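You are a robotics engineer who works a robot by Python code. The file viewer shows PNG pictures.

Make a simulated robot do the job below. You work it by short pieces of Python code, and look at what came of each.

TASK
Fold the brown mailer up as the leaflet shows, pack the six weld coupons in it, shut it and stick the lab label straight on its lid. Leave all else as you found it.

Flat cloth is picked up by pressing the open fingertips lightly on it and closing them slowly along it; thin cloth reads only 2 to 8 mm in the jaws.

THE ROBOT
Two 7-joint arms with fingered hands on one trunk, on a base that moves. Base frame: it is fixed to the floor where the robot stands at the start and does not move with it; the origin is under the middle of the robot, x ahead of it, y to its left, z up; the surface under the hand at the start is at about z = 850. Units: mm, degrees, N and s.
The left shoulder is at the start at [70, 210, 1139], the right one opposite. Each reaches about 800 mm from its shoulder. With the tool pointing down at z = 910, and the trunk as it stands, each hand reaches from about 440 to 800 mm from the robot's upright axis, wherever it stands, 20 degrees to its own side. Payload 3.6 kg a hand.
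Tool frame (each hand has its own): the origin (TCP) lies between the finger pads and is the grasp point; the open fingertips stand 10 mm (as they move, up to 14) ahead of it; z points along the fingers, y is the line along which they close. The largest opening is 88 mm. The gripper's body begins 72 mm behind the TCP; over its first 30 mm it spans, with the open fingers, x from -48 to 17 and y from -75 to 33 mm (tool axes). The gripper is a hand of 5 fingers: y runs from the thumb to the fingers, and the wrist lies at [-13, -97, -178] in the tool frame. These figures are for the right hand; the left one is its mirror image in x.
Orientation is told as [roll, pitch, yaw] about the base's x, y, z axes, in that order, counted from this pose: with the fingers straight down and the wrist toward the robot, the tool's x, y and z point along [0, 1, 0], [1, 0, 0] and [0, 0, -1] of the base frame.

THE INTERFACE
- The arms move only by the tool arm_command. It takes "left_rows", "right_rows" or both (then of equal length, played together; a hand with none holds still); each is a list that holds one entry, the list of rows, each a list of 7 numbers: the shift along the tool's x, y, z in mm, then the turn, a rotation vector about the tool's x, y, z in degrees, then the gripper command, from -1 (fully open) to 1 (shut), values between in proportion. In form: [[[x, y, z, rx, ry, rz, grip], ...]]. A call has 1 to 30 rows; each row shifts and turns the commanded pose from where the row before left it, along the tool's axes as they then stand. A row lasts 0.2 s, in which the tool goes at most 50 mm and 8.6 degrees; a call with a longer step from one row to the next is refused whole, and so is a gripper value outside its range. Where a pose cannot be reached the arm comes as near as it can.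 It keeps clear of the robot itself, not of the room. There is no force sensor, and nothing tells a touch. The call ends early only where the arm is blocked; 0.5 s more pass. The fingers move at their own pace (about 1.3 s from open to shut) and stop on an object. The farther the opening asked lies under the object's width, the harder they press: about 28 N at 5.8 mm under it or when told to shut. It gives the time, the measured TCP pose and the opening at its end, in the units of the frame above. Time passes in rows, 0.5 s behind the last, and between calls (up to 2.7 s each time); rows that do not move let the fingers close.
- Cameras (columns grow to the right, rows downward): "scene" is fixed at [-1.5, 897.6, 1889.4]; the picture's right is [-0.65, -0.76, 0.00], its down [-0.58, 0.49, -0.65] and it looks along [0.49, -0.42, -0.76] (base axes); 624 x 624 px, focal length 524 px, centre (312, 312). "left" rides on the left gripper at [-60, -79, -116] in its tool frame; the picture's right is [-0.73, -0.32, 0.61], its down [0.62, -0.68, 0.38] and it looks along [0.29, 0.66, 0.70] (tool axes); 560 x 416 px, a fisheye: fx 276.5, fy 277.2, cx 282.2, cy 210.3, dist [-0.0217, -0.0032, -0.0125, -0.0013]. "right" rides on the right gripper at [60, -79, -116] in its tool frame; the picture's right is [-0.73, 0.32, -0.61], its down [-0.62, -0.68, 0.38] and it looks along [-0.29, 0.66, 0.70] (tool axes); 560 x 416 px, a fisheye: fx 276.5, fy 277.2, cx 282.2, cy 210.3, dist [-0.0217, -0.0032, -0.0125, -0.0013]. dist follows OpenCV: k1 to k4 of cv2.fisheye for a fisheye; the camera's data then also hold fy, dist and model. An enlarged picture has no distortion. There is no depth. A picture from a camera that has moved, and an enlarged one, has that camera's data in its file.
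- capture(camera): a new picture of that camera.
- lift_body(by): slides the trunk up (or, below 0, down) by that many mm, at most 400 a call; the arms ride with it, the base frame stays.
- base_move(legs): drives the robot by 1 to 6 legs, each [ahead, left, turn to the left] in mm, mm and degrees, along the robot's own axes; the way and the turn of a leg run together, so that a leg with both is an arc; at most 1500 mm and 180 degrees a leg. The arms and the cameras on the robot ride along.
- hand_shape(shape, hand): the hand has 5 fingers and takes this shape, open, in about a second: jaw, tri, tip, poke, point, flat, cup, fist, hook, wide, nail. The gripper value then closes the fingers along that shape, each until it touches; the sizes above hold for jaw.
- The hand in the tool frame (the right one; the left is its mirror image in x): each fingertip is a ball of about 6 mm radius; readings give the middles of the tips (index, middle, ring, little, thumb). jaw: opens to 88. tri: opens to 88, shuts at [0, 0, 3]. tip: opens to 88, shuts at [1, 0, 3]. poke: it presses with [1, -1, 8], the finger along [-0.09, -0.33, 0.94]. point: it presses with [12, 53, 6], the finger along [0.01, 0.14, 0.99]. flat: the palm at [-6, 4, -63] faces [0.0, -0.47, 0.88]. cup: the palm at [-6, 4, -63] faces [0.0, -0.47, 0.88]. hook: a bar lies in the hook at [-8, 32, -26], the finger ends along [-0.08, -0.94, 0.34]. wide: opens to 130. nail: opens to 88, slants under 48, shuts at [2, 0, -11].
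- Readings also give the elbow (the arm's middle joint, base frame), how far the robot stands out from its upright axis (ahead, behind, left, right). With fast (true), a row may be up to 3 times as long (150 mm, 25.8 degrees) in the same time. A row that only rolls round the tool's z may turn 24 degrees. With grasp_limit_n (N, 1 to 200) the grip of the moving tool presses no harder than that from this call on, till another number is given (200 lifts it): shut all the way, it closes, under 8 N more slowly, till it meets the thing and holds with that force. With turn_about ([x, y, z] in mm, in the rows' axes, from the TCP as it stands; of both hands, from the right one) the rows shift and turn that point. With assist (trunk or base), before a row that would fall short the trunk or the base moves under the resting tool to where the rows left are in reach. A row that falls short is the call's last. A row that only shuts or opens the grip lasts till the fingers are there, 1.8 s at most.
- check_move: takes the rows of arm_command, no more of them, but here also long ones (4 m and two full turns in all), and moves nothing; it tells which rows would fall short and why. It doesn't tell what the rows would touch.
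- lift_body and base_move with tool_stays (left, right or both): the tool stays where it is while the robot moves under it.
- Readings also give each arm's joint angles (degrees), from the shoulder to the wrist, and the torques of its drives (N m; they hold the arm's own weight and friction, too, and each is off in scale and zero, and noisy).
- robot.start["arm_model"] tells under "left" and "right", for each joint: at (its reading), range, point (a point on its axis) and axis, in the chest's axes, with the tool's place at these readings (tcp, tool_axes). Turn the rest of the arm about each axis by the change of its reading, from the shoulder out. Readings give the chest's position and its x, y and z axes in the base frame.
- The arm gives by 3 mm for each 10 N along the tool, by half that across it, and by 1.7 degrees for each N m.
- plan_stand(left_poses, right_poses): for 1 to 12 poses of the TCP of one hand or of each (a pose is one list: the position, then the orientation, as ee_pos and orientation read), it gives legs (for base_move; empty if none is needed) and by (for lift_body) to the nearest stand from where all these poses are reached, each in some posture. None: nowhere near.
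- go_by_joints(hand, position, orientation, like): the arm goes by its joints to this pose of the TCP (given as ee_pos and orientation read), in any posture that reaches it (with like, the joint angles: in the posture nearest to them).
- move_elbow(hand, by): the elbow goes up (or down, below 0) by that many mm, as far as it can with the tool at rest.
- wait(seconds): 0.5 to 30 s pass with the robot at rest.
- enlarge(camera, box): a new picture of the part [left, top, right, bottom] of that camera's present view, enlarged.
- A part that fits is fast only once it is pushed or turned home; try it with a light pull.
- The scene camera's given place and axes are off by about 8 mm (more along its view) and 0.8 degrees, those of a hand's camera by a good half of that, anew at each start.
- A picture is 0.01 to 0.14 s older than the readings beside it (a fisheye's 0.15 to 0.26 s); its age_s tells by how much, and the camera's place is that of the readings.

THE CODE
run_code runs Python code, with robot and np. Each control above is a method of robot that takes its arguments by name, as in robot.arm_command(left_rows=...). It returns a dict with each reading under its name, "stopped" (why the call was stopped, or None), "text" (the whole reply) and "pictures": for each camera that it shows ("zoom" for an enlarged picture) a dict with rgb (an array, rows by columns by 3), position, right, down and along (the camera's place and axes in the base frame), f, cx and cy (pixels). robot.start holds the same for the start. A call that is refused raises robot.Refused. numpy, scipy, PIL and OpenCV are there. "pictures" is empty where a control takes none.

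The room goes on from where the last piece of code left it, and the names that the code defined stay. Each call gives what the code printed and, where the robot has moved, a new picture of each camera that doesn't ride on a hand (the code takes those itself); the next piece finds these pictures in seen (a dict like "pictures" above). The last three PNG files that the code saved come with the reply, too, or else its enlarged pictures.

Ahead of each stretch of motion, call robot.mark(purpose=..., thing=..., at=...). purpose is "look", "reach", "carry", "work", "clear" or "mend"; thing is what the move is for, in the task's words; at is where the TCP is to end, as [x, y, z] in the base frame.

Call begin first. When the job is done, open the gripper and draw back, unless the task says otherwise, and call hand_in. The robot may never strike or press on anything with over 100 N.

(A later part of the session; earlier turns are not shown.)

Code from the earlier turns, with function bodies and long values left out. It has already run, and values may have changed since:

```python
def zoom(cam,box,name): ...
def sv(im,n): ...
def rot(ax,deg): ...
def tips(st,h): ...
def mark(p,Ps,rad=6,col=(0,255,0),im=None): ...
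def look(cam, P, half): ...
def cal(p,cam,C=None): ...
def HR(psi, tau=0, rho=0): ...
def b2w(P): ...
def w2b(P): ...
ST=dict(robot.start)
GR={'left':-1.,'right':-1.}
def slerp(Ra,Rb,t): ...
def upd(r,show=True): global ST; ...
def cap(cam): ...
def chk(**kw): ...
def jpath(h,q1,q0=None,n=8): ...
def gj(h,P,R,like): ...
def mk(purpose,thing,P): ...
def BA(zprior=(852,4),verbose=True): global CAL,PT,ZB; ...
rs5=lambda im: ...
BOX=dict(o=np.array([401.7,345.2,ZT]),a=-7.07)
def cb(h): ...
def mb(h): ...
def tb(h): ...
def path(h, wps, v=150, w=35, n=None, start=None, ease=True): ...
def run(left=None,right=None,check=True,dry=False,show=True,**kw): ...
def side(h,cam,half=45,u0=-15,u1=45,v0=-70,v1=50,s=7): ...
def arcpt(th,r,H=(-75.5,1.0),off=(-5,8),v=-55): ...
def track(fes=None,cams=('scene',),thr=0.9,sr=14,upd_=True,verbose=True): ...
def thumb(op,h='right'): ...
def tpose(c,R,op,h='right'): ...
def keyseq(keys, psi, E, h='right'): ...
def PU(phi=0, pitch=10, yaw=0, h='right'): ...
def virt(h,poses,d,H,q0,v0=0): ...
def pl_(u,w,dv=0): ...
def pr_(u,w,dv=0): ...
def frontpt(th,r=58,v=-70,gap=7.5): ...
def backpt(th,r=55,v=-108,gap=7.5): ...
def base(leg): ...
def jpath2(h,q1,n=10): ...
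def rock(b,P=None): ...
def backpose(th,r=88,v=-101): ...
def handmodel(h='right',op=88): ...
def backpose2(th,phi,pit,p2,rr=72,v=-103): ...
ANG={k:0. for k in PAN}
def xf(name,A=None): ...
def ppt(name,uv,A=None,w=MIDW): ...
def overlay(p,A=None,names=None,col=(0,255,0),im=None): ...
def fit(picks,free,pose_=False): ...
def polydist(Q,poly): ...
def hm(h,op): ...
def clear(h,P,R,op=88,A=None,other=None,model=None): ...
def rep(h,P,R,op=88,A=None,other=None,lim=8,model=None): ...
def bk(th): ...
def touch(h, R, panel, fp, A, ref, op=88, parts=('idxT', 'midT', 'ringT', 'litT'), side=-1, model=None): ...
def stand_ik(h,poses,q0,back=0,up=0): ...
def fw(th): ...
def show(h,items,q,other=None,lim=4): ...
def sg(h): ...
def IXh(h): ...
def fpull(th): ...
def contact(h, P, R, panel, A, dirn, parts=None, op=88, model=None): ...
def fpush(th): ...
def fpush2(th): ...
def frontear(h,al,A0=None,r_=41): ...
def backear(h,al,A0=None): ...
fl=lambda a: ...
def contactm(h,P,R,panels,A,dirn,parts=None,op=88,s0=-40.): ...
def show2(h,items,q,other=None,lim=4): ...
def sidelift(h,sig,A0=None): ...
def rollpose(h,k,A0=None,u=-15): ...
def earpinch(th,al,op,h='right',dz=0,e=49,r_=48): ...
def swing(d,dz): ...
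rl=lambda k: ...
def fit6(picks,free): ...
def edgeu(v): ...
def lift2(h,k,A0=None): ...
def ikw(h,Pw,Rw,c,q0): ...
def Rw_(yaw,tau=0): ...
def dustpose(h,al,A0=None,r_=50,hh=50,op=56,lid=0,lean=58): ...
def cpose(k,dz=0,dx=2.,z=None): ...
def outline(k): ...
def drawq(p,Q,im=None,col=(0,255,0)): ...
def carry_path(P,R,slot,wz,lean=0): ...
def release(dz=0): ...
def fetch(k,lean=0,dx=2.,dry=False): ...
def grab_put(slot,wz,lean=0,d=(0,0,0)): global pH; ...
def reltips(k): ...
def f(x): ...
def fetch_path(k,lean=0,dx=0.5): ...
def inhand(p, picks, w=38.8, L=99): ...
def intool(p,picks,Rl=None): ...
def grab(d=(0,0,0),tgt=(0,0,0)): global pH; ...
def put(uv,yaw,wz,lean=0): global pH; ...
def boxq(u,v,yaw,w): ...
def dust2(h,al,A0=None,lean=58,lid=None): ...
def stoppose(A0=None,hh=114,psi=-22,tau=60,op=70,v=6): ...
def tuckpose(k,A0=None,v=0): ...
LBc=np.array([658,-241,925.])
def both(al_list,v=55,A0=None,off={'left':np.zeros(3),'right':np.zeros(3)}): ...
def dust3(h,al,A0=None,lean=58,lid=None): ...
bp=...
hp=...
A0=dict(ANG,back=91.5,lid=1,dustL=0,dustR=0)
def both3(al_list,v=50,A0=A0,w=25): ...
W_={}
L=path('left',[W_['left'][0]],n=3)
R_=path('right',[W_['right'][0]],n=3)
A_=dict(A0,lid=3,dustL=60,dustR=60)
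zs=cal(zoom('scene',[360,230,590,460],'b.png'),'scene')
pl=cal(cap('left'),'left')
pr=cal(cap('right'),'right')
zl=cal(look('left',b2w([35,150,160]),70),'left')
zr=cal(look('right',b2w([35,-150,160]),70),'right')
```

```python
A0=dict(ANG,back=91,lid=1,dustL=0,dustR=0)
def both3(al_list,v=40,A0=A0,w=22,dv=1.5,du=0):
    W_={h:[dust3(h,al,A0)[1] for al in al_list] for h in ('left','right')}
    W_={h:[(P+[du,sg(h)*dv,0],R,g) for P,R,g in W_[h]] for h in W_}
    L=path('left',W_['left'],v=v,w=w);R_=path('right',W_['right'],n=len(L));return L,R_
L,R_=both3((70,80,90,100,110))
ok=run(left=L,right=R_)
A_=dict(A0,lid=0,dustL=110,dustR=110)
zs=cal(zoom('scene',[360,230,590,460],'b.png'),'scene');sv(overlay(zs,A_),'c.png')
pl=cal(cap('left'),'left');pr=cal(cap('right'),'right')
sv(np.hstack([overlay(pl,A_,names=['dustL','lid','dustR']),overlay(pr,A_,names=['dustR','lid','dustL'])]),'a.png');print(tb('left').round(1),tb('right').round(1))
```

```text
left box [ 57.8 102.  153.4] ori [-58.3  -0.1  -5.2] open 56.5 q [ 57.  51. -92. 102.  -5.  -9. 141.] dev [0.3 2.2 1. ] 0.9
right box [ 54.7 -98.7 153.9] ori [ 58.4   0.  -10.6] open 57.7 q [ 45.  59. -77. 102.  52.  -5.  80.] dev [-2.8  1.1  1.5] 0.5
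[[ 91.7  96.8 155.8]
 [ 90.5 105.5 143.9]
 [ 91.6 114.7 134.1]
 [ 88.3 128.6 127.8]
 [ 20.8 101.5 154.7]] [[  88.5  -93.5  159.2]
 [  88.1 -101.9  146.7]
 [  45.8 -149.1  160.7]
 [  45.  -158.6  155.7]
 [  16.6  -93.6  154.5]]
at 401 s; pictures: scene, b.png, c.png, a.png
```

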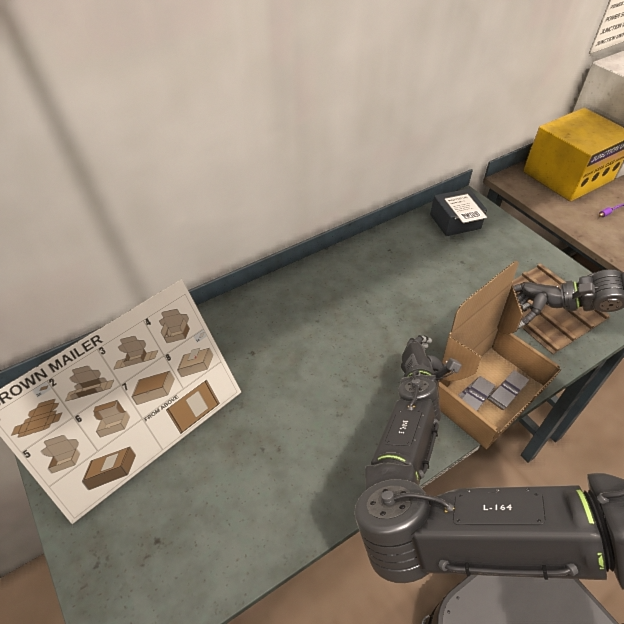

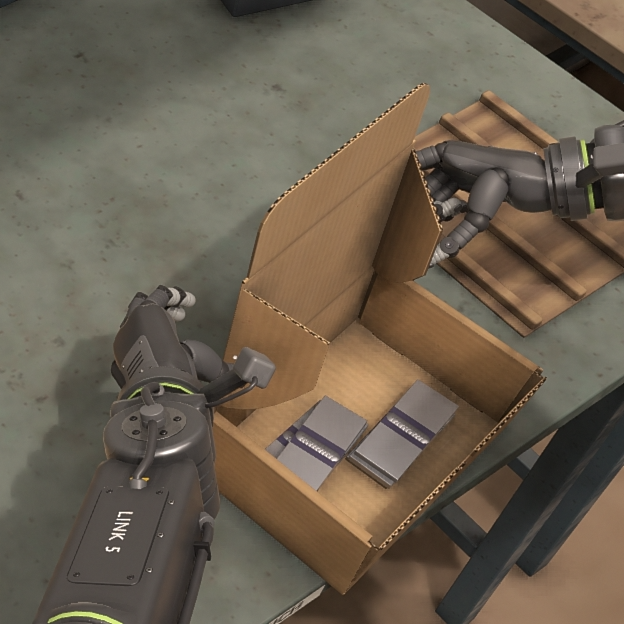

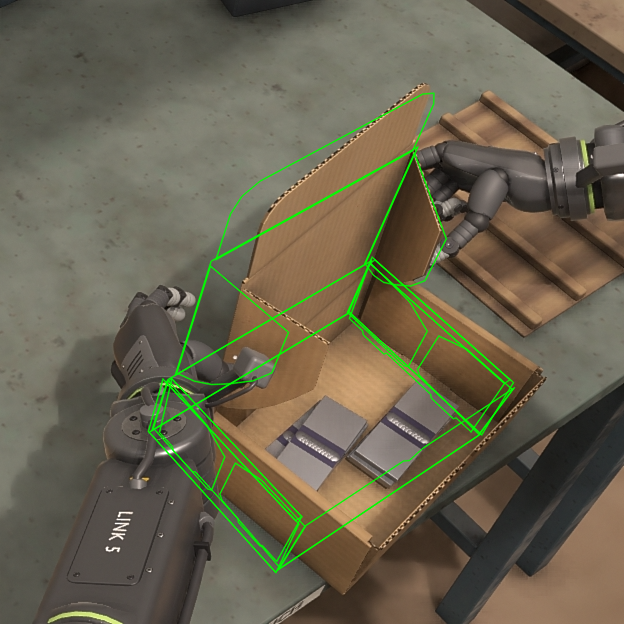

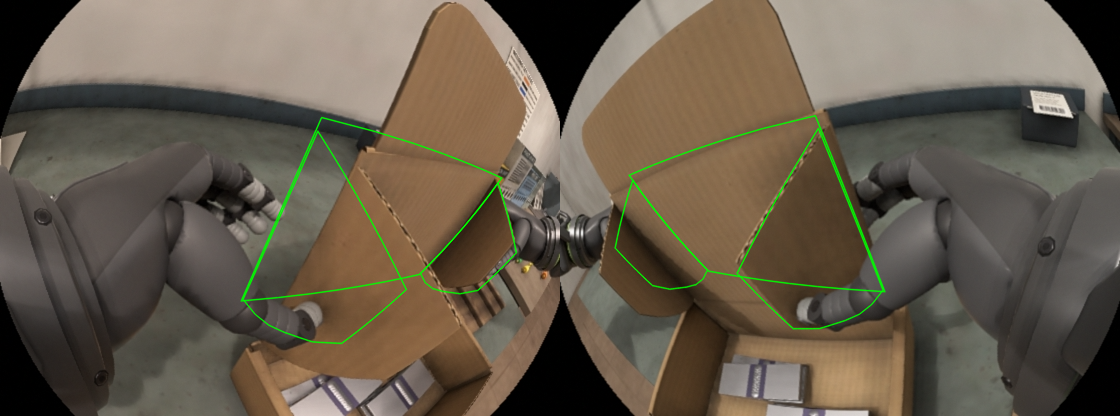

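```python
zs=cal(zoom('scene',[360,230,590,460],'b.png'),'scene');pl=cal(cap('left'),'left');pr=cal(cap('right'),'right')
BOX['o']=b2w([-30,-15,0]);BOX['a']+=13;ANG.update(back=88,lid=-3,dustL=85,dustR=120)
pk=[(zs,'front',(-155,-115.5),(546,375)),(zs,'front',(-155,115.5),(378,549)),(zs,'outL',(-78,118.5),(344,593)),(zs,'outR',(-78,-196.5),(539,368)),(zs,'outL',(-78,196.5),(371,544)),
(zs,'dustR',(274,-176),(440,229)),(zs,'dustL',(274,176),(329,343)),(zs,'dustL',(298,106.5),(246,281)),(zs,'dustR',(298,-106.5),(413,153)),(zs,'tuck',(370,-96),(426,84)),(zs,'dustL',(221,176),(316,386)),
(pl,'dustL',(298,106.5),(362,167)),(pl,'dustL',(274,176),(461,322)),(pr,'dustR',(274,-176),(737-560,262)),(pr,'dustR',(298,-106.5),(821-560,124))]
x=fit6(pk,['back','front','lid','dustL','dustR'])
fit(pk,['back','front','lid','dustL','dustR'],True);print(BOX,[round(edgeu(v)) for v in (120,0,-120)],w2b(ST['chest position']).round())
sv(overlay(zs),'c.png');sv(np.hstack([overlay(pl,names=['dustL','lid','dustR','outL']),overlay(pr,names=['dustR','lid','dustL','outR'])]),'a.png')
for h,S in (('left','L'),('right','R')):
    Rp,t=xf('dust'+S);T=tb(h);print(h,T.round(1).tolist(),'thumb on flap',((T[4]-t)@Rp).round(1),rep(h,*mb(h),op=57,lim=12))
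```

```text
t [ 4.9 -1.4  2.6] rpy [ 0.6  1.1 -3.7] {'back': np.float64(88.2), 'front': np.float64(84.3), 'lid': np.float64(0.3), 'dustL': np.float64(110.0), 'dustR': np.float64(122.1)} res [-0.6  0.9  1.2 -1.6 -0.2  0.3  0.9  0.7 -1.1 -0.6  1.   2.   0.9 -0.7
 -2.7  4.7 -2.1 -4.5  0.9  1.  -0.8  0.1 -0.1  0.2  2.1  1.3 -0.3 -2.4
  2.7 -0.7]
{'back': 88.2, 'front': 84.7, 'lid': -0.9, 'dustL': 110.2, 'dustR': 122.7} dpose [ 6.66 -4.18 -3.8 ] res [-0.7  1.2  0.4 -0.7 -1.2 -0.4  1.4  1.2 -1.4  0.6  1.   1.7  1.1 -0.6
 -2.6  5.3 -1.3 -5.1  1.1  0.9 -0.2 -0.1 -0.5  1.8  1.2  1.5  0.4 -2.6
  3.7 -1.1]
{'o': array([235.83904786, 167.29346466, 850.        ]), 'a': np.float64(1.849337362177009)} [-63, -82, -100] [-428.  119.  473.]
left [[131.5, 95.3, 155.8], [131.7, 104.1, 143.9], [134.3, 113.0, 134.1], [133.3, 127.2, 127.8], [62.2, 111.2, 154.7]] thumb on flap [229.4 124.3 -10.2] lid:thT+8,thM+9 | dustL:thT-1,thM+8
right [[97.9, -92.0, 159.2], [96.2, -100.3, 146.7], [46.8, -140.0, 160.7], [44.6, -149.3, 155.7], [26.9, -80.7, 154.5]] thumb on flap [ 227.5 -167.6   -7.1] lid:idxT+2,idxP+5,ringT+6,midT+7 | dustR:thT-1,idxT+3,idxP+6,ringT+6
at 401 s; pictures: b.png, c.png, a.png
```

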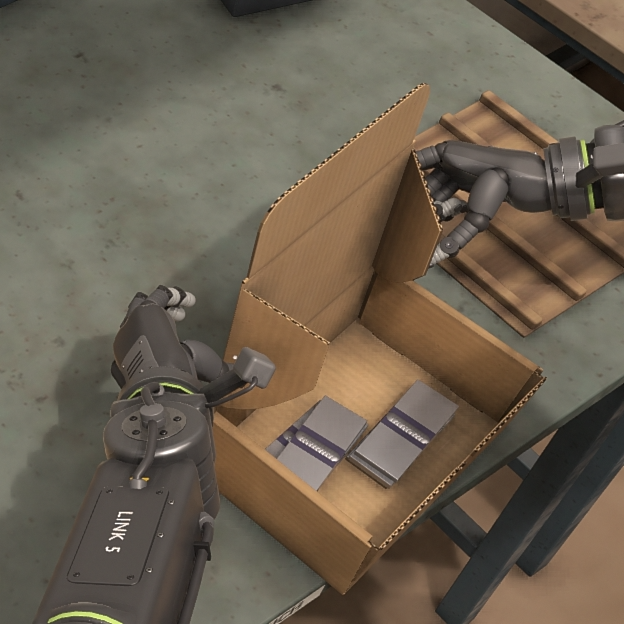

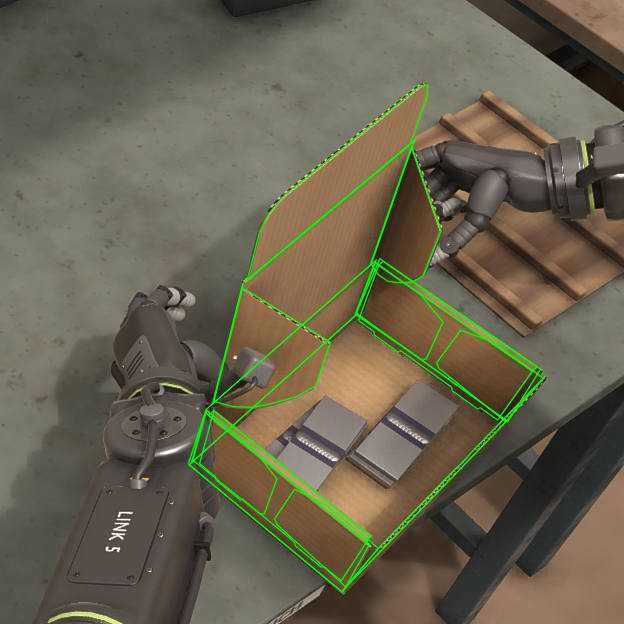

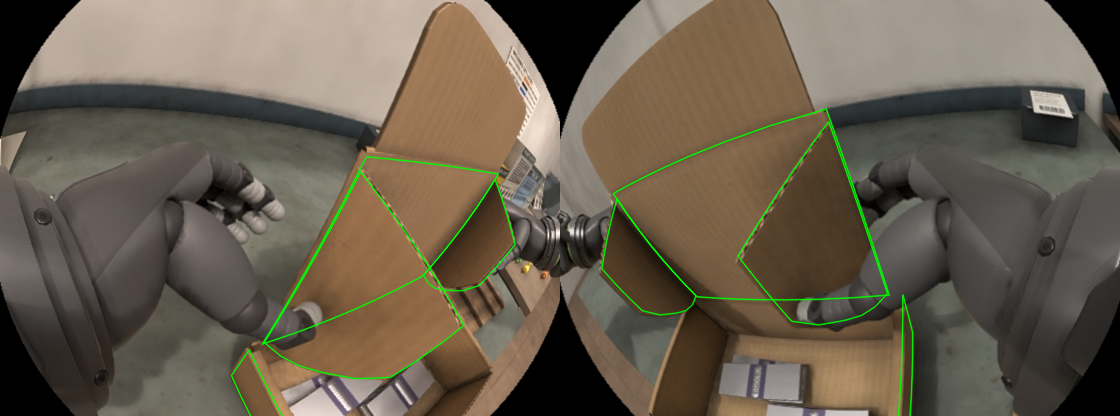

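```python
def dust4(h,al,psi,op=None,r_=50,hh=74,A0=None,gap=0):
    S='R' if h=='right' else 'L';s=sg(h);A=dict(A0 or ANG);A['dust'+S]=al;R=HR(s*psi,0,s*58)
    Rp,t=xf('dust'+S,A);T=ppt('dust'+S,(155+hh,-s*(106.5+r_)),A)[0]-Rp[:,2]*8.3
    if op is None:
        n=xf('lid',A)[0][:,2];p0=ppt('lid',(155+hh,0),A)[0];op=((T-p0)@n+7.7+gap)/(-(R[:,1]@n))-12
    return A,(T+R[:,1]*(op/2+6)-R[:,2]*2.2,R,1-op/44)
its=[(al,)+dust4('right',al,-11,r_=r_) for al,r_ in ((128,57),(136,53),(144,50))]
show2('right',its,ST['right_joint angles'],lim=6);print([round(44*(1-x[2][2])) for x in its],cb('right')[0].round())
ok=run(right=path('right',[x[2] for x in its],v=25))
zs=cal(zoom('scene',[360,230,590,460],'b.png'),'scene');sv(overlay(zs,its[-1][1]),'c.png')
pl=cal(cap('left'),'left');pr=cal(cap('right'),'right')
sv(np.hstack([overlay(pl,its[-1][1],names=['dustL','lid','dustR']),overlay(pr,its[-1][1],names=['dustR','lid','dustL'])]),'a.png');print(tb('left').round(1),tb('right').round(1))
```

```text
128 [ 61. -85. 157.] [ 32.  56. -59. 102.  75. -14.  50.] (np.float64(0.0), 42) lid:idxT-4,idxP-3,ringT-2,midT-1 | dustR:idxT-3,idxP-2,ringT-1,thT-1
136 [ 65. -81. 156.] [ 26.  52. -49. 102.  74. -19.  46.] (np.float64(0.0), 42) lid:idxT-3,idxP-3,ringT-2,midT+0 | dustR:idxT-3,idxP-3,thT-1,ringT+0
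144 [ 68. -77. 156.] [ 23.  49. -45. 101.  73. -22.  45.] (np.float64(0.0), 43) lid:litT-3,ringT-2,idxP-1,midT+0 | dustR:litT-3,thT-1,idxP-1,idxT+0
[47, 39, 33] [ 66. -93. 152.]
left box [ 98.9 104.7 152.1] ori [-58.2  -0.1  -5.1] open 52.1 q [ 57.  51. -91. 102.  -5. -10. 141.] dev [ 0.7  0.9 -0.3] 0.8
right box [ 66.3 -79.6 156.5] ori [57.9 -0.1 -9.3] open 32.5 q [ 46.  58. -76. 103.  51.  -7.  80.] dev [-2.1 -2.6  0.4] 0.2
[[131.6  94.1 154.5]
 [131.7 102.9 142.6]
 [134.4 111.9 132.8]
 [136.  128.3 127.5]
 [ 67.2 105.6 152.4]] [[  91.1  -78.4  161.3]
 [  90.8  -86.5  147.6]
 [  49.7 -130.3  164.7]
 [  47.8 -138.5  159.9]
 [  51.1  -77.5  153.4]]
at 402 s; pictures: scene, b.png, c.png, a.png
```

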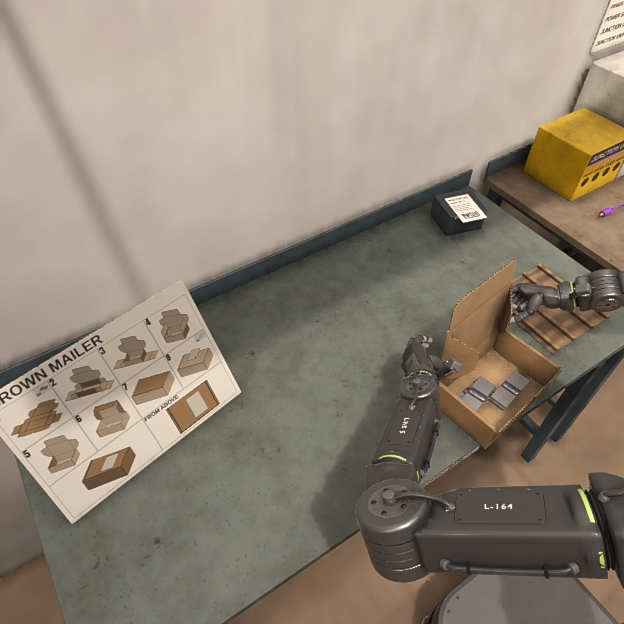

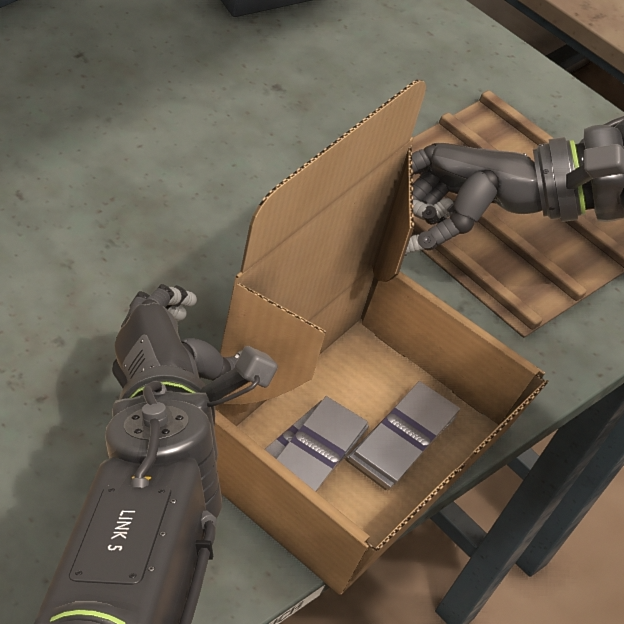

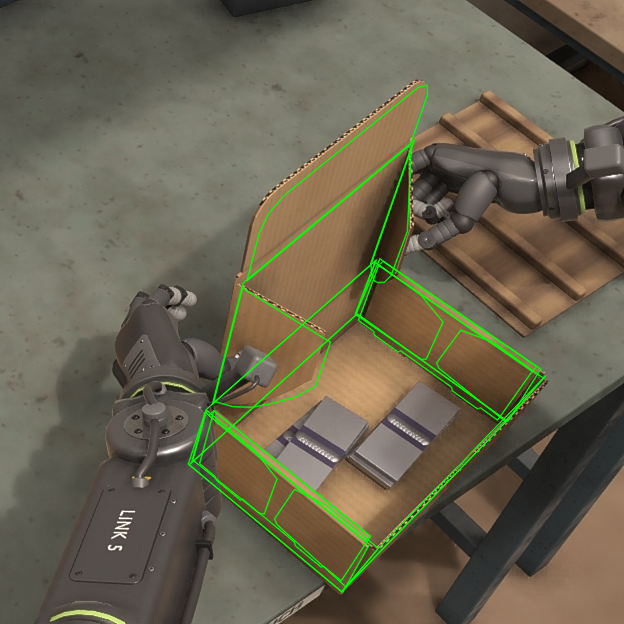

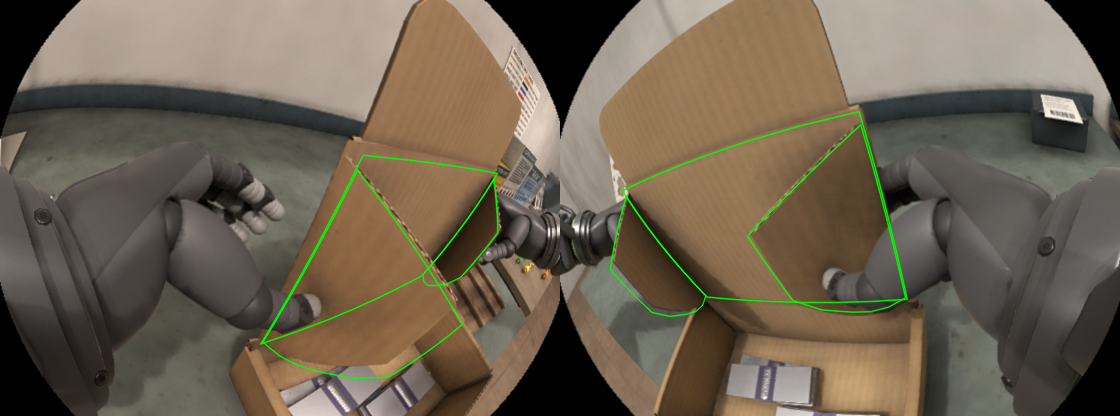

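```python
ANG['dustR']=144
pk=[(zs,'front',(-155,-115.5),(547,380)),(zs,'front',(-155,115.5),(375,549)),(zs,'outL',(-78,118.5),(341,590)),(zs,'outR',(-78,-196.5),(541,372)),(zs,'dustL',(274,176),(325,332)),(zs,'dustL',(298,106.5),(239,284)),(zs,'tuck',(370,-96),(421,81)),
(pl,'dustL',(298,106.5),(347,156)),(pl,'dustL',(274,176),(457,301)),(pr,'dustR',(274,-176),(188,237)),(pr,'dustR',(298,-106.5),(303,121))]
fit(pk,['back','front','lid','dustL','dustR'],True);print(BOX,tb('left')[4].round(),tb('right')[[0,4]].round())
its=[(al,)+dust4('left',al,3,op=op,r_=r_,gap=gp) for al,op,r_,gp in ((82,58,30,0),(72,58,49,0),(90,58,51,0),(105,58,51,0),(118,None,51,2),(131,None,50,0),(143,None,50,0))]
its[0]=(82,its[0][1],(its[0][2][0]+[0,6,0],)+its[0][2][1:])
its[1]=(72,its[1][1],(its[1][2][0]+[0,3,0],)+its[1][2][1:])
show2('left',its,ST['left_joint angles'],lim=6);print([round(44*(1-x[2][2])) for x in its],cb('left')[0].round())
L=path('left',[x[2] for x in its[:2]],v=45,ease=False);gs=GR['left'];GR['left']=L[-1][2];L+=path('left',[x[2] for x in its[2:]],v=35,start=L[-1][:2]);GR['left']=gs
mk('work','left dust flap of the mailer',L[-1][0])
ok=run(left=L)
A_=dict(ANG,dustL=143)
zs=cal(zoom('scene',[360,230,590,460],'b.png'),'scene');sv(overlay(zs,A_),'c.png')
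pl=cal(cap('left'),'left');pr=cal(cap('right'),'right')
sv(np.hstack([overlay(pl,A_,names=['dustL','lid','dustR']),overlay(pr,A_,names=['dustR','lid','dustL'])]),'a.png');print(tb('left').round(1),tb('right').round(1))
```

```text
{'back': 87.6, 'front': 84.0, 'lid': -1.8, 'dustL': 114.8, 'dustR': 139.0} dpose [ 0.17  0.71 -0.85] res [-0.3 -0.4  0.7 -0.1 -1.6  1.9 -0.  -0.2  0.9 -0.7 -2.4 -1.1  0.4  0.2
  0.4  1.8  0.8  1.3  1.6 -0.7  0.   0.5]
{'o': array([236.01251817, 168.00831646, 850.        ]), 'a': np.float64(0.9990955357600918)} [ 65. 106. 152.] [[ 92. -78. 161.]
 [ 52. -77. 153.]]
82 [ 92. 125. 156.] [ 25.  47. -50. 105.  49. -21.  70.] (np.float64(0.0), 39) dustL:thT+5
72 [ 77. 133. 158.] [ 17.  46. -41. 108.  51. -25.  63.] (np.float64(0.0), 36) dustL:thT+2
90 [ 70. 115. 158.] [ 15.  41. -38. 110.  46. -29.  64.] (np.float64(0.0), 34) dustL:thT-1
105 [ 70. 101. 158.] [ 15.  39. -39. 109.  43. -30.  66.] (np.float64(0.0), 35) dustL:thT-1
118 [ 67.  90. 158.] [ 15.  37. -39. 110.  40. -31.  68.] (np.float64(0.0), 34) lid:idxT+1,idxP+2,midT+3,ringT+4 | dustL:thT-1,idxT+2,idxP+2,ringT+5
131 [ 68.  80. 158.] [ 16.  36. -40. 109.  39. -32.  69.] (np.float64(0.0), 35) lid:idxT-1,midT+1,idxP+1,ringT+2 | dustL:thT-1,idxP+2,litT+4,idxT+4
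143 [ 72.  72. 157.] [ 17.  34. -41. 108.  38. -32.  69.] (np.float64(0.0), 36) lid:idxT-1,midT+1,ringT+2,idxP+3 | dustL:thT-1,idxP+3,litT+5
[58, 58, 58, 58, 47, 39, 33] [ 96. 104. 152.]
left box [ 73.   73.7 155.8] ori [-58.    0.1  -2.8] open 34.1 q [ 54.  48. -90. 108.  -5. -21. 140.] dev [ 1.4  1.5 -1.2] 0.8
right box [ 66.5 -77.4 155.3] ori [57.8 -0.1 -9.2] open 30.5 q [ 46.  58. -77. 103.  51.  -7.  80.] dev [-2.8 -0.7 -0.8] 0.2
[[ 96.6  66.1 158.4]
 [ 97.   74.1 146.5]
 [ 96.2  84.5 136.2]
 [ 99.7 100.5 131. ]
 [ 54.1  75.9 152.7]] [[  89.6  -75.5  159.3]
 [  89.3  -84.4  147.8]
 [  50.8 -128.3  163.6]
 [  49.  -136.6  158.8]
 [  52.3  -73.6  153.7]]
at 406 s; pictures: scene, b.png, c.png, a.png
```

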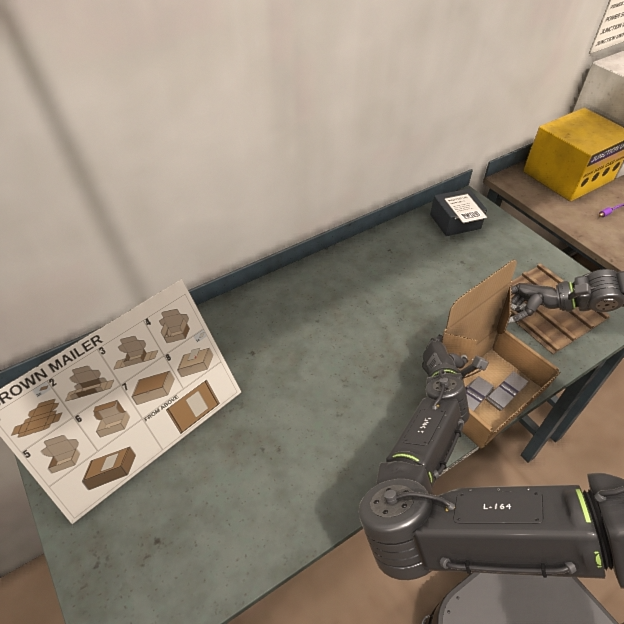

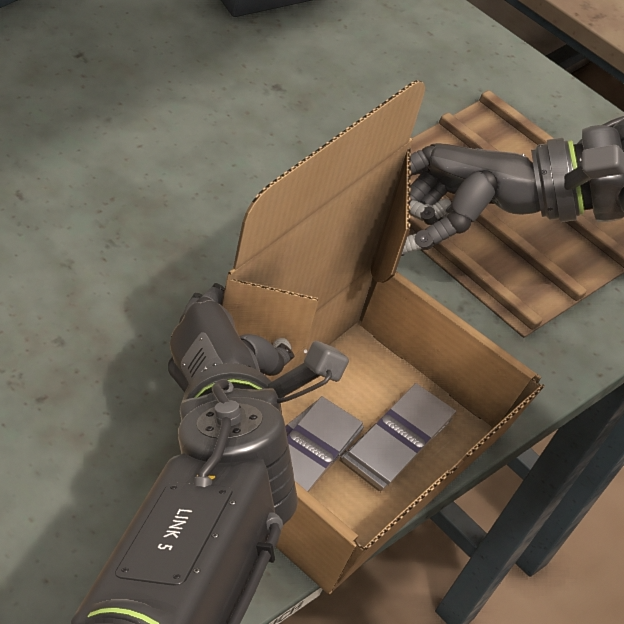

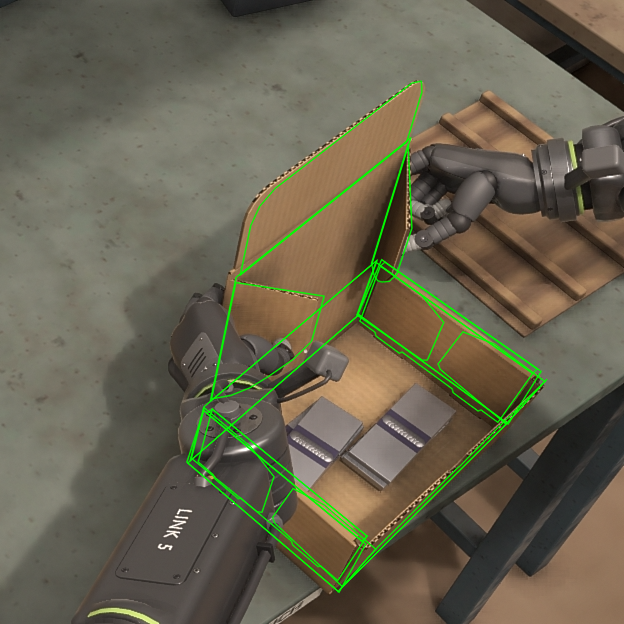

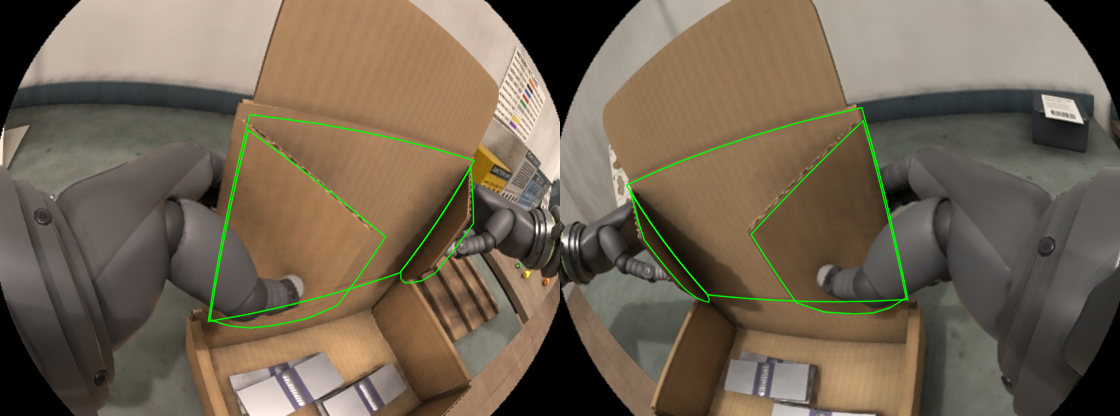

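```python
BOX['o']=b2w([2,2,0]);BOX['a']-=1.0
G0={h:cb(h) for h in ('left','right')}
def moved(h,du,dv,da,dw=0):
    Q=rot([0,0,1],da);P,R=G0[h];return Q@P+[du,dv,dw],Q@R
fin=(158,-10,-7)
print(chk(left=[moved('left',55,-3,-7),moved('left',*fin)],right=[moved('right',55,-3,-7),moved('right',*fin)])[:200])
mk('mend','brown mailer, back from the bench edge',moved('right',*fin)[0])
L=path('left',[moved('left',55,-3,-6,1)],v=45);R_=path('right',[moved('right',55,-3,-6,1)],n=len(L))
ok=run(left=L,right=R_)
B0=dict(BOX);BOX['o']=b2w([55,-3,0]);BOX['a']-=6;A_=dict(ANG,dustL=141,dustR=141)
zs=cal(zoom('scene',[360,210,590,440],'b.png'),'scene');sv(overlay(zs,A_),'c.png')
pl=cal(cap('left'),'left');pr=cal(cap('right'),'right')
sv(np.hstack([overlay(pl,A_,names=['dustL','lid','dustR','base']),overlay(pr,A_,names=['dustR','lid','dustL','base'])]),'a.png');print(tb('left').round(1),tb('right').round(1))
```

```text
every row is in reach
left fingertips at the last pose, as now bent (base frame): [[496.0, 213.0, 1009.0], [497.0, 220.0, 997.0], [497.0, 230.0, 987.0], [501.0, 245.0, 981.0], [455.0, 226.0, 1003.0]]

left box [131.3  62.5 156.6] ori [-58.3   0.   -8.7] open 32.8 q [ 66.  41. -98.  90.   4.  -4. 137.] dev [ 0.9  1.5 -1.4] 0.8
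right box [112.3 -88.5 157.7] ori [ 58.    0.  -15.1] open 30.3 q [ 44.  52. -69.  96.  49. -11.  82.] dev [-2.9 -1.3  0.6] 0.1
[[ 93.9  66.5 159. ]
 [ 93.5  74.8 146.1]
 [ 91.   84.3 137.2]
 [ 92.1 100.2 131.7]
 [ 50.5  73.5 153. ]] [[  89.3  -76.7  161.3]
 [  87.6  -85.6  150.1]
 [  51.2 -130.3  165.8]
 [  49.5 -138.6  161. ]
 [  50.4  -74.4  157. ]]
at 408 s; pictures: scene, b.png, c.png, a.png
```

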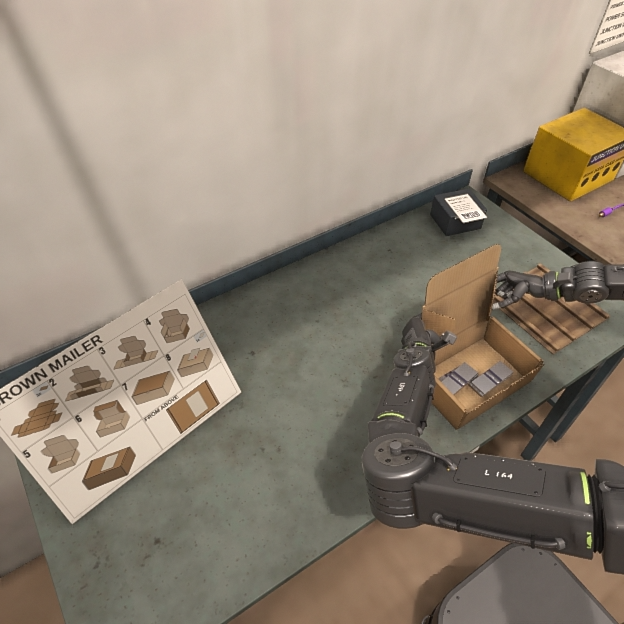

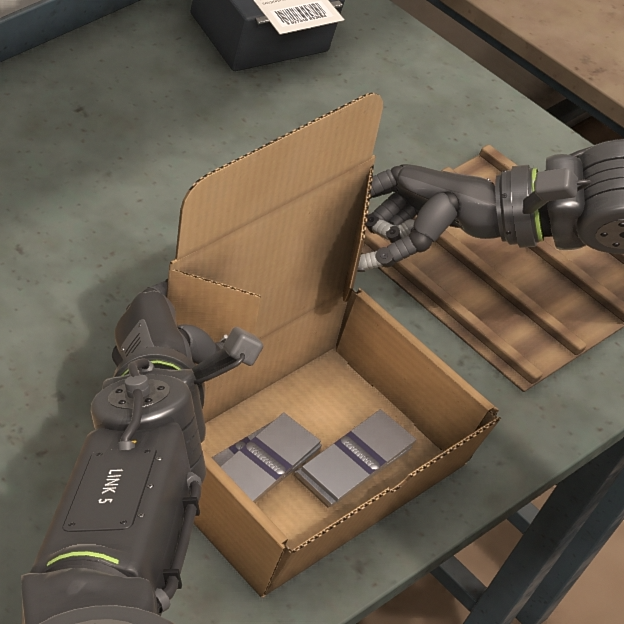

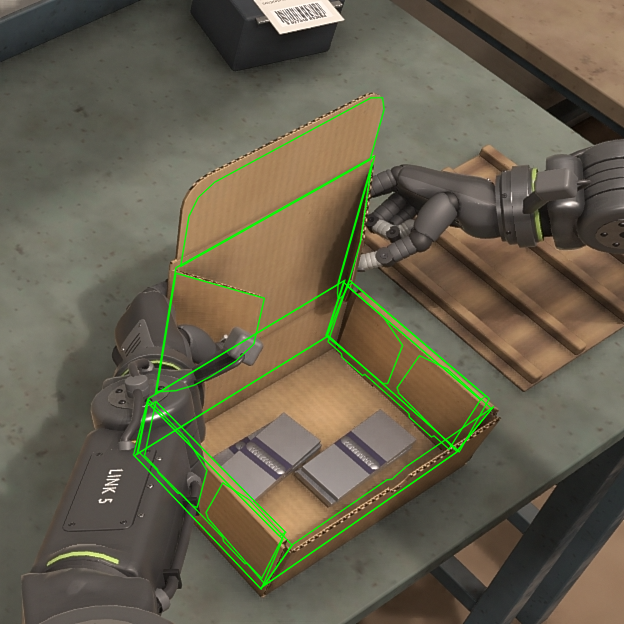

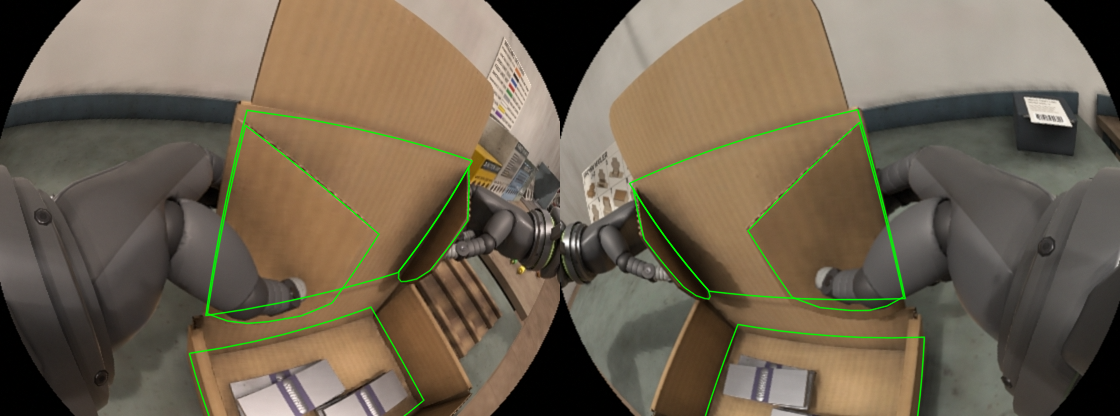

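```python
G0={h:cb(h) for h in ('left','right')}
L=path('left',[moved('left',108,0,-1,0)],v=65);R_=path('right',[moved('right',108,0,-1,0)],n=len(L))
ok=run(left=L,right=R_)
BOX['o']=b2w([100,0,0]);BOX['a']-=1;A_=dict(ANG,dustL=141,dustR=141,back=85,lid=-2)
zs=cal(zoom('scene',[340,180,570,410],'b.png'),'scene');sv(overlay(zs,A_),'c.png')
pl=cal(cap('left'),'left');pr=cal(cap('right'),'right')
sv(np.hstack([overlay(pl,A_,names=['dustL','lid','dustR','base']),overlay(pr,A_,names=['dustR','lid','dustL','base'])]),'a.png');print(tb('left').round(1),tb('right').round(1),BOX,w2b(ST['chest position']).round())
```

```text
left box [177.2  71.6 157.8] ori [-58.2   0.   -9.7] open 34.2 q [  72.   22. -105.   52.    4.   18.  147.] dev [-0.4  1.3 -0.2] 0.7
right box [172.5 -80.5 157.5] ori [ 58.1   0.3 -15.7] open 30.7 q [  80.   34. -121.   66.   63.   14.  101.] dev [-2.9 -1.7  0.4] 0.6
[[ 99.1  66.4 160.2]
 [100.4  74.6 147.3]
 [ 96.8  83.3 138.1]
 [ 99.  100.1 132.9]
 [ 54.8  73.8 154.6]] [[  97.2  -76.7  161. ]
 [  96.1  -84.6  149.8]
 [  59.5 -130.6  165.5]
 [  57.9 -138.8  160.8]
 [  58.2  -76.6  155.8]] {'o': array([392.42931802, 156.58760115, 850.        ]), 'a': np.float64(-7.000904464239908)} [-596.   42.  472.]
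at 411 s; pictures: scene, b.png, c.png, a.png
```

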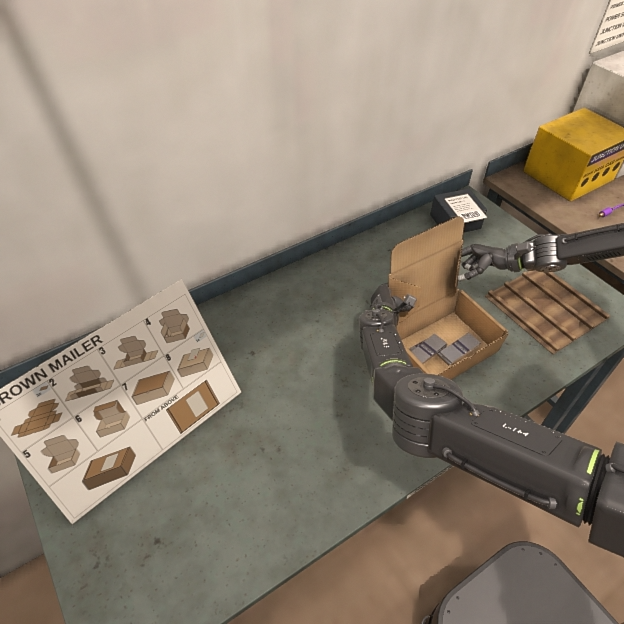

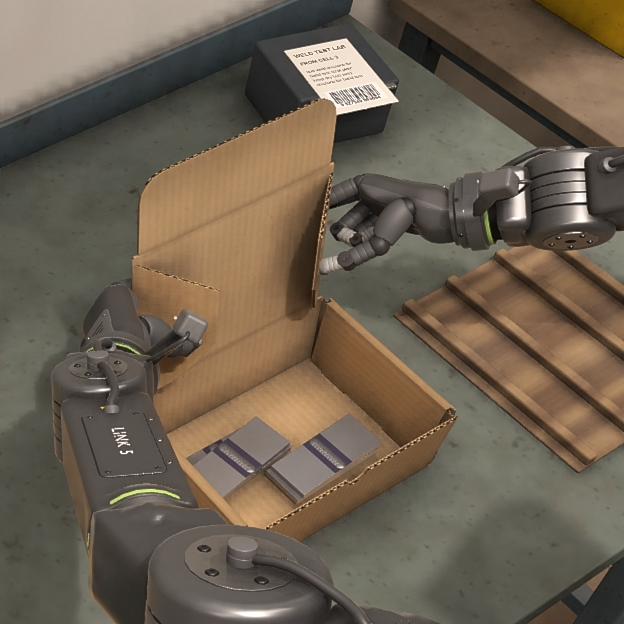

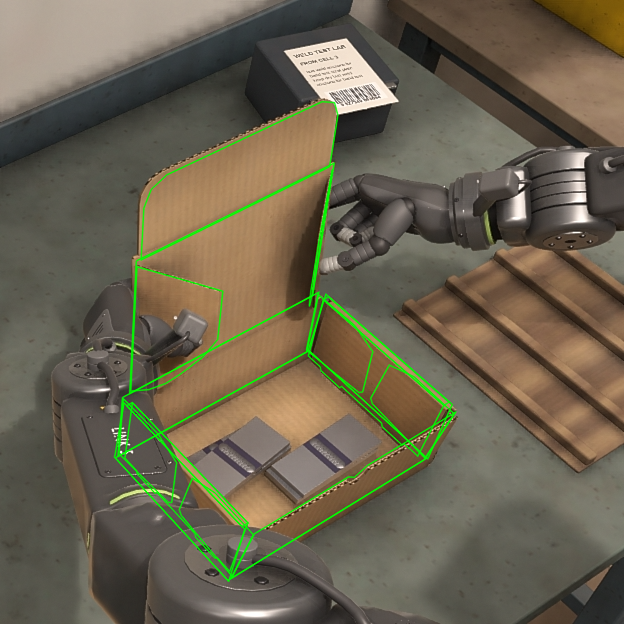

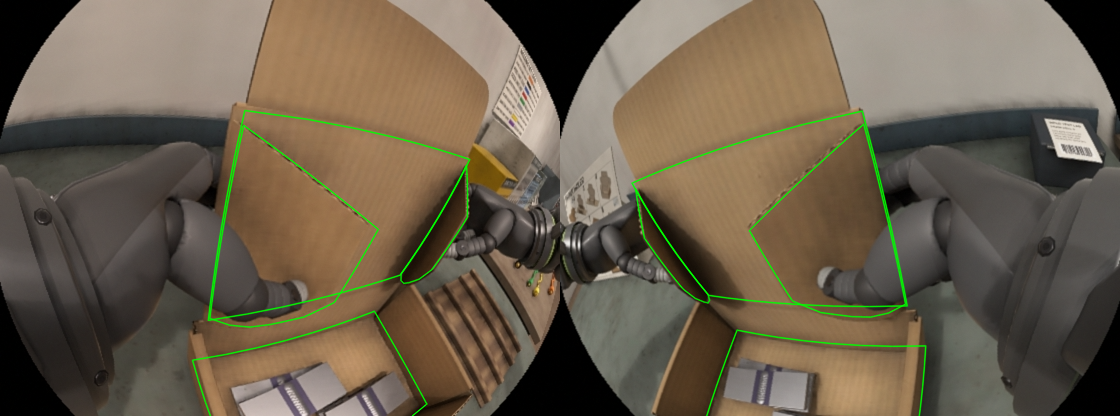

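```python
labR2=cal(look('right',LBc,55),'right')
ANG.update(back=85,lid=-2,dustL=100,dustR=100)
Pl,Rl=cb('left');Pr,Rr=cb('right');Rf=HR(0,-7)
wl=[(Pl+[-3,22,0],Rl,1-52/44),(Pl+[-4,62,0],Rl,1-60/44),(np.array([45,190,162.]),Rl),(np.array([-50,285,165.]),HR(8,0,-58))]
wr=[(Pr+[-3,-22,0],Rr,1-52/44),(Pr+[-4,-62,0],Rr,1-60/44),(np.array([45,-168,195.]),slerp(Rr,Rf,0.1)),(np.array([15,-140,275.]),slerp(Rr,Rf,0.45)),(np.array([8,-65,318.]),slerp(Rr,Rf,0.8),-1.),(np.array([8,0,322.]),Rf,-1.)]
L=path('left',wl[:2],v=60,ease=False);R_=path('right',wr[:2],n=len(L),ease=False)
gs=dict(GR);GR['left']=L[-1][2];GR['right']=R_[-1][2]
R2=path('right',wr[2:],v=170,w=40,start=R_[-1][:2]);L2=path('left',wl[2:],v=130,start=L[-1][:2]);GR.update(gs)
for h,S in (('left',L2),('right',R2)):
    for i,(P,R,g) in enumerate(S):
        t=rep(h,P,R,op=44*(1-g),lim=12)
        if t: print(h,i,P.round(),t)
mk('clear','dust flaps of the mailer',wr[1][0])
ok=run(left=L+L2,right=R_+R2)
r=upd(robot.hand_shape(shape='flat',hand='right'));GR['right']=-1.;print(r['right_fingertips'],r['right_opening'])
zs=cal(zoom('scene',[340,160,570,390],'b.png'),'scene');sv(overlay(zs),'c.png')
pl=cal(cap('left'),'left');pr=cal(cap('right'),'right')
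sv(np.hstack([overlay(pl),overlay(pr)]),'a.png')
```

```text
CHECK: right hand would fall short: row 11, 12, 13, 14, 15, 16 (row 11: joint 3, 7 at its end (1 is at the shoulder); short by 34.0 mm and 8.0 degrees; another posture of the arm reaches the last pose; with assist the robot looks for a place from which the rows are in reach)
left 
left box [ 75.9  71.3 157. ] ori [-58.4  -0.2  -9.6] open 32.9 q [  72.   22. -105.   52.    4.   17.  146.] dev [-0.4 -0.3 -1. ] 0.7
right box [ 75.3 -77.3 158.4] ori [ 58.4   0.  -16. ] open 80.5 q [  80.   34. -120.   66.   64.   13.   99.] dev [-1.5  0.1  1.3] 0.4
[[10.4, 76.5, -16.8], [-8.5, 84.5, -11.0], [-27.1, 73.8, -12.5], [-47.7, 56.2, -23.3], [38.5, 46.0, -39.0]] 80.5
at 412 s; pictures: scene, b.png, c.png, a.png
```

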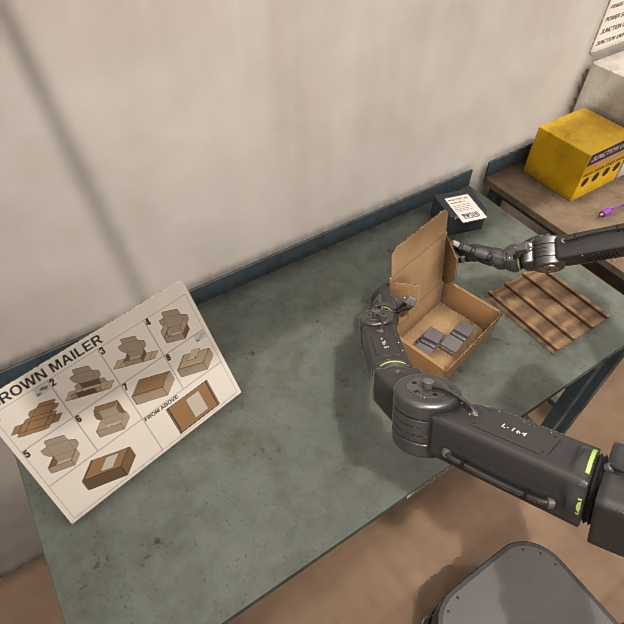

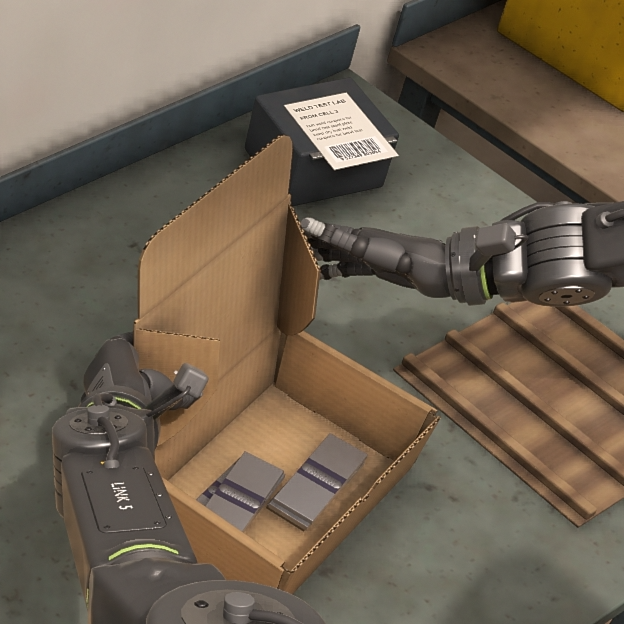

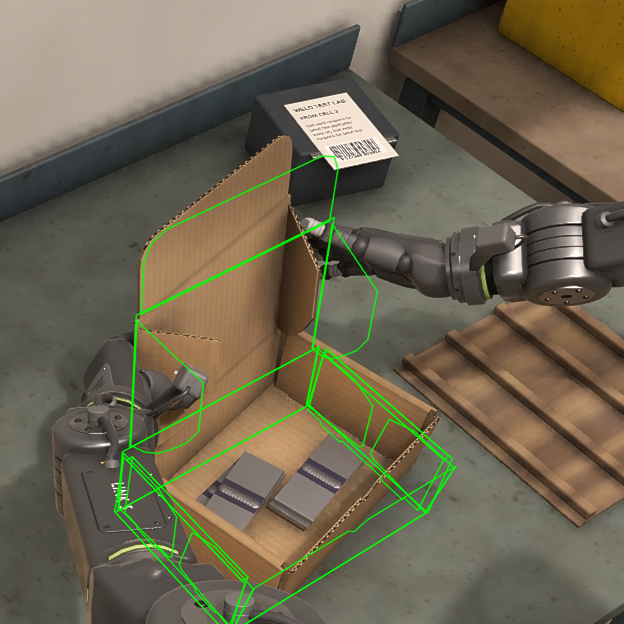

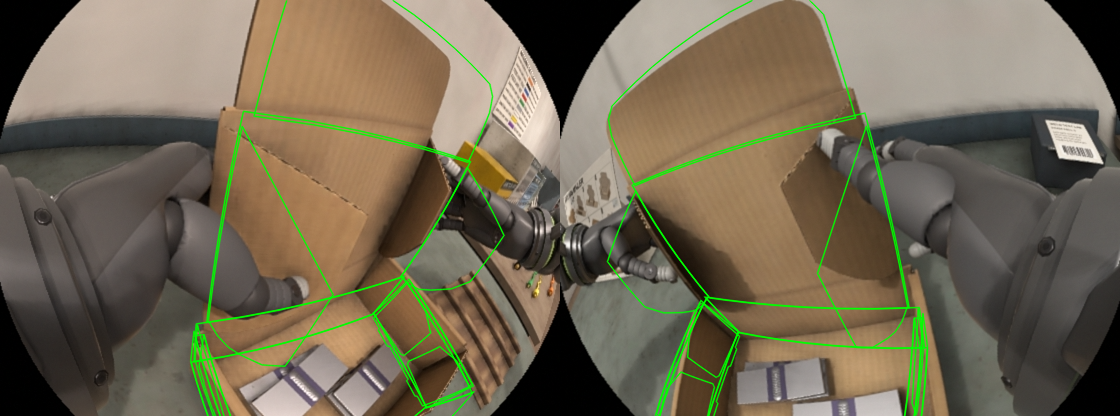

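```python
import inspect
ps=cap('scene'); pl=cap('left'); pr=cap('right')
zs=zoom('scene',[340,160,570,390],'zs.png')
from PIL import Image
Image.fromarray(pl['rgb']).resize((1120,832)).save('pl.png')
Image.fromarray(pr['rgb']).resize((1120,832)).save('pr.png')
print(zs['rgb'].shape)
print(tb('left'),tb('right'))
print(ST.keys() if hasattr(ST,'keys') else ST)
```

```text
(624, 624, 3)
[[100.15596133  64.54257297 159.59536236]
 [ 98.97063229  72.75285115 147.1087164 ]
 [ 96.3718658   83.13935622 137.67595831]
 [ 98.98738269  98.43111498 132.12517589]
 [ 57.11135065  70.86366131 155.78808862]] [[ 149.42499461  -98.00827382  176.06092334]
 [ 156.55016458 -104.1618478   156.92416603]
 [ 144.25755375 -113.37620094  141.86802391]
 [ 123.74695042 -130.36989463  129.98149685]
 [ 118.6459161   -97.3703264   211.6269373 ]]
dict_keys(['stopped', 'text', 't', 'left_ee_pos', 'left_orientation', 'left_opening', 'left_shape', 'left_fingertips', 'left_joint angles', 'left_joint torques', 'left_elbow', 'right_ee_pos', 'right_orientation', 'right_opening', 'right_shape', 'right_fingertips', 'right_joint angles', 'right_joint torques', 'right_elbow', 'trunk travel left (down, up)', 'robot x, y, heading', 'stands out', 'chest position', 'chest axes', 'pictures'])
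at 412 s; pictures: zs.png, pl.png, pr.png
```

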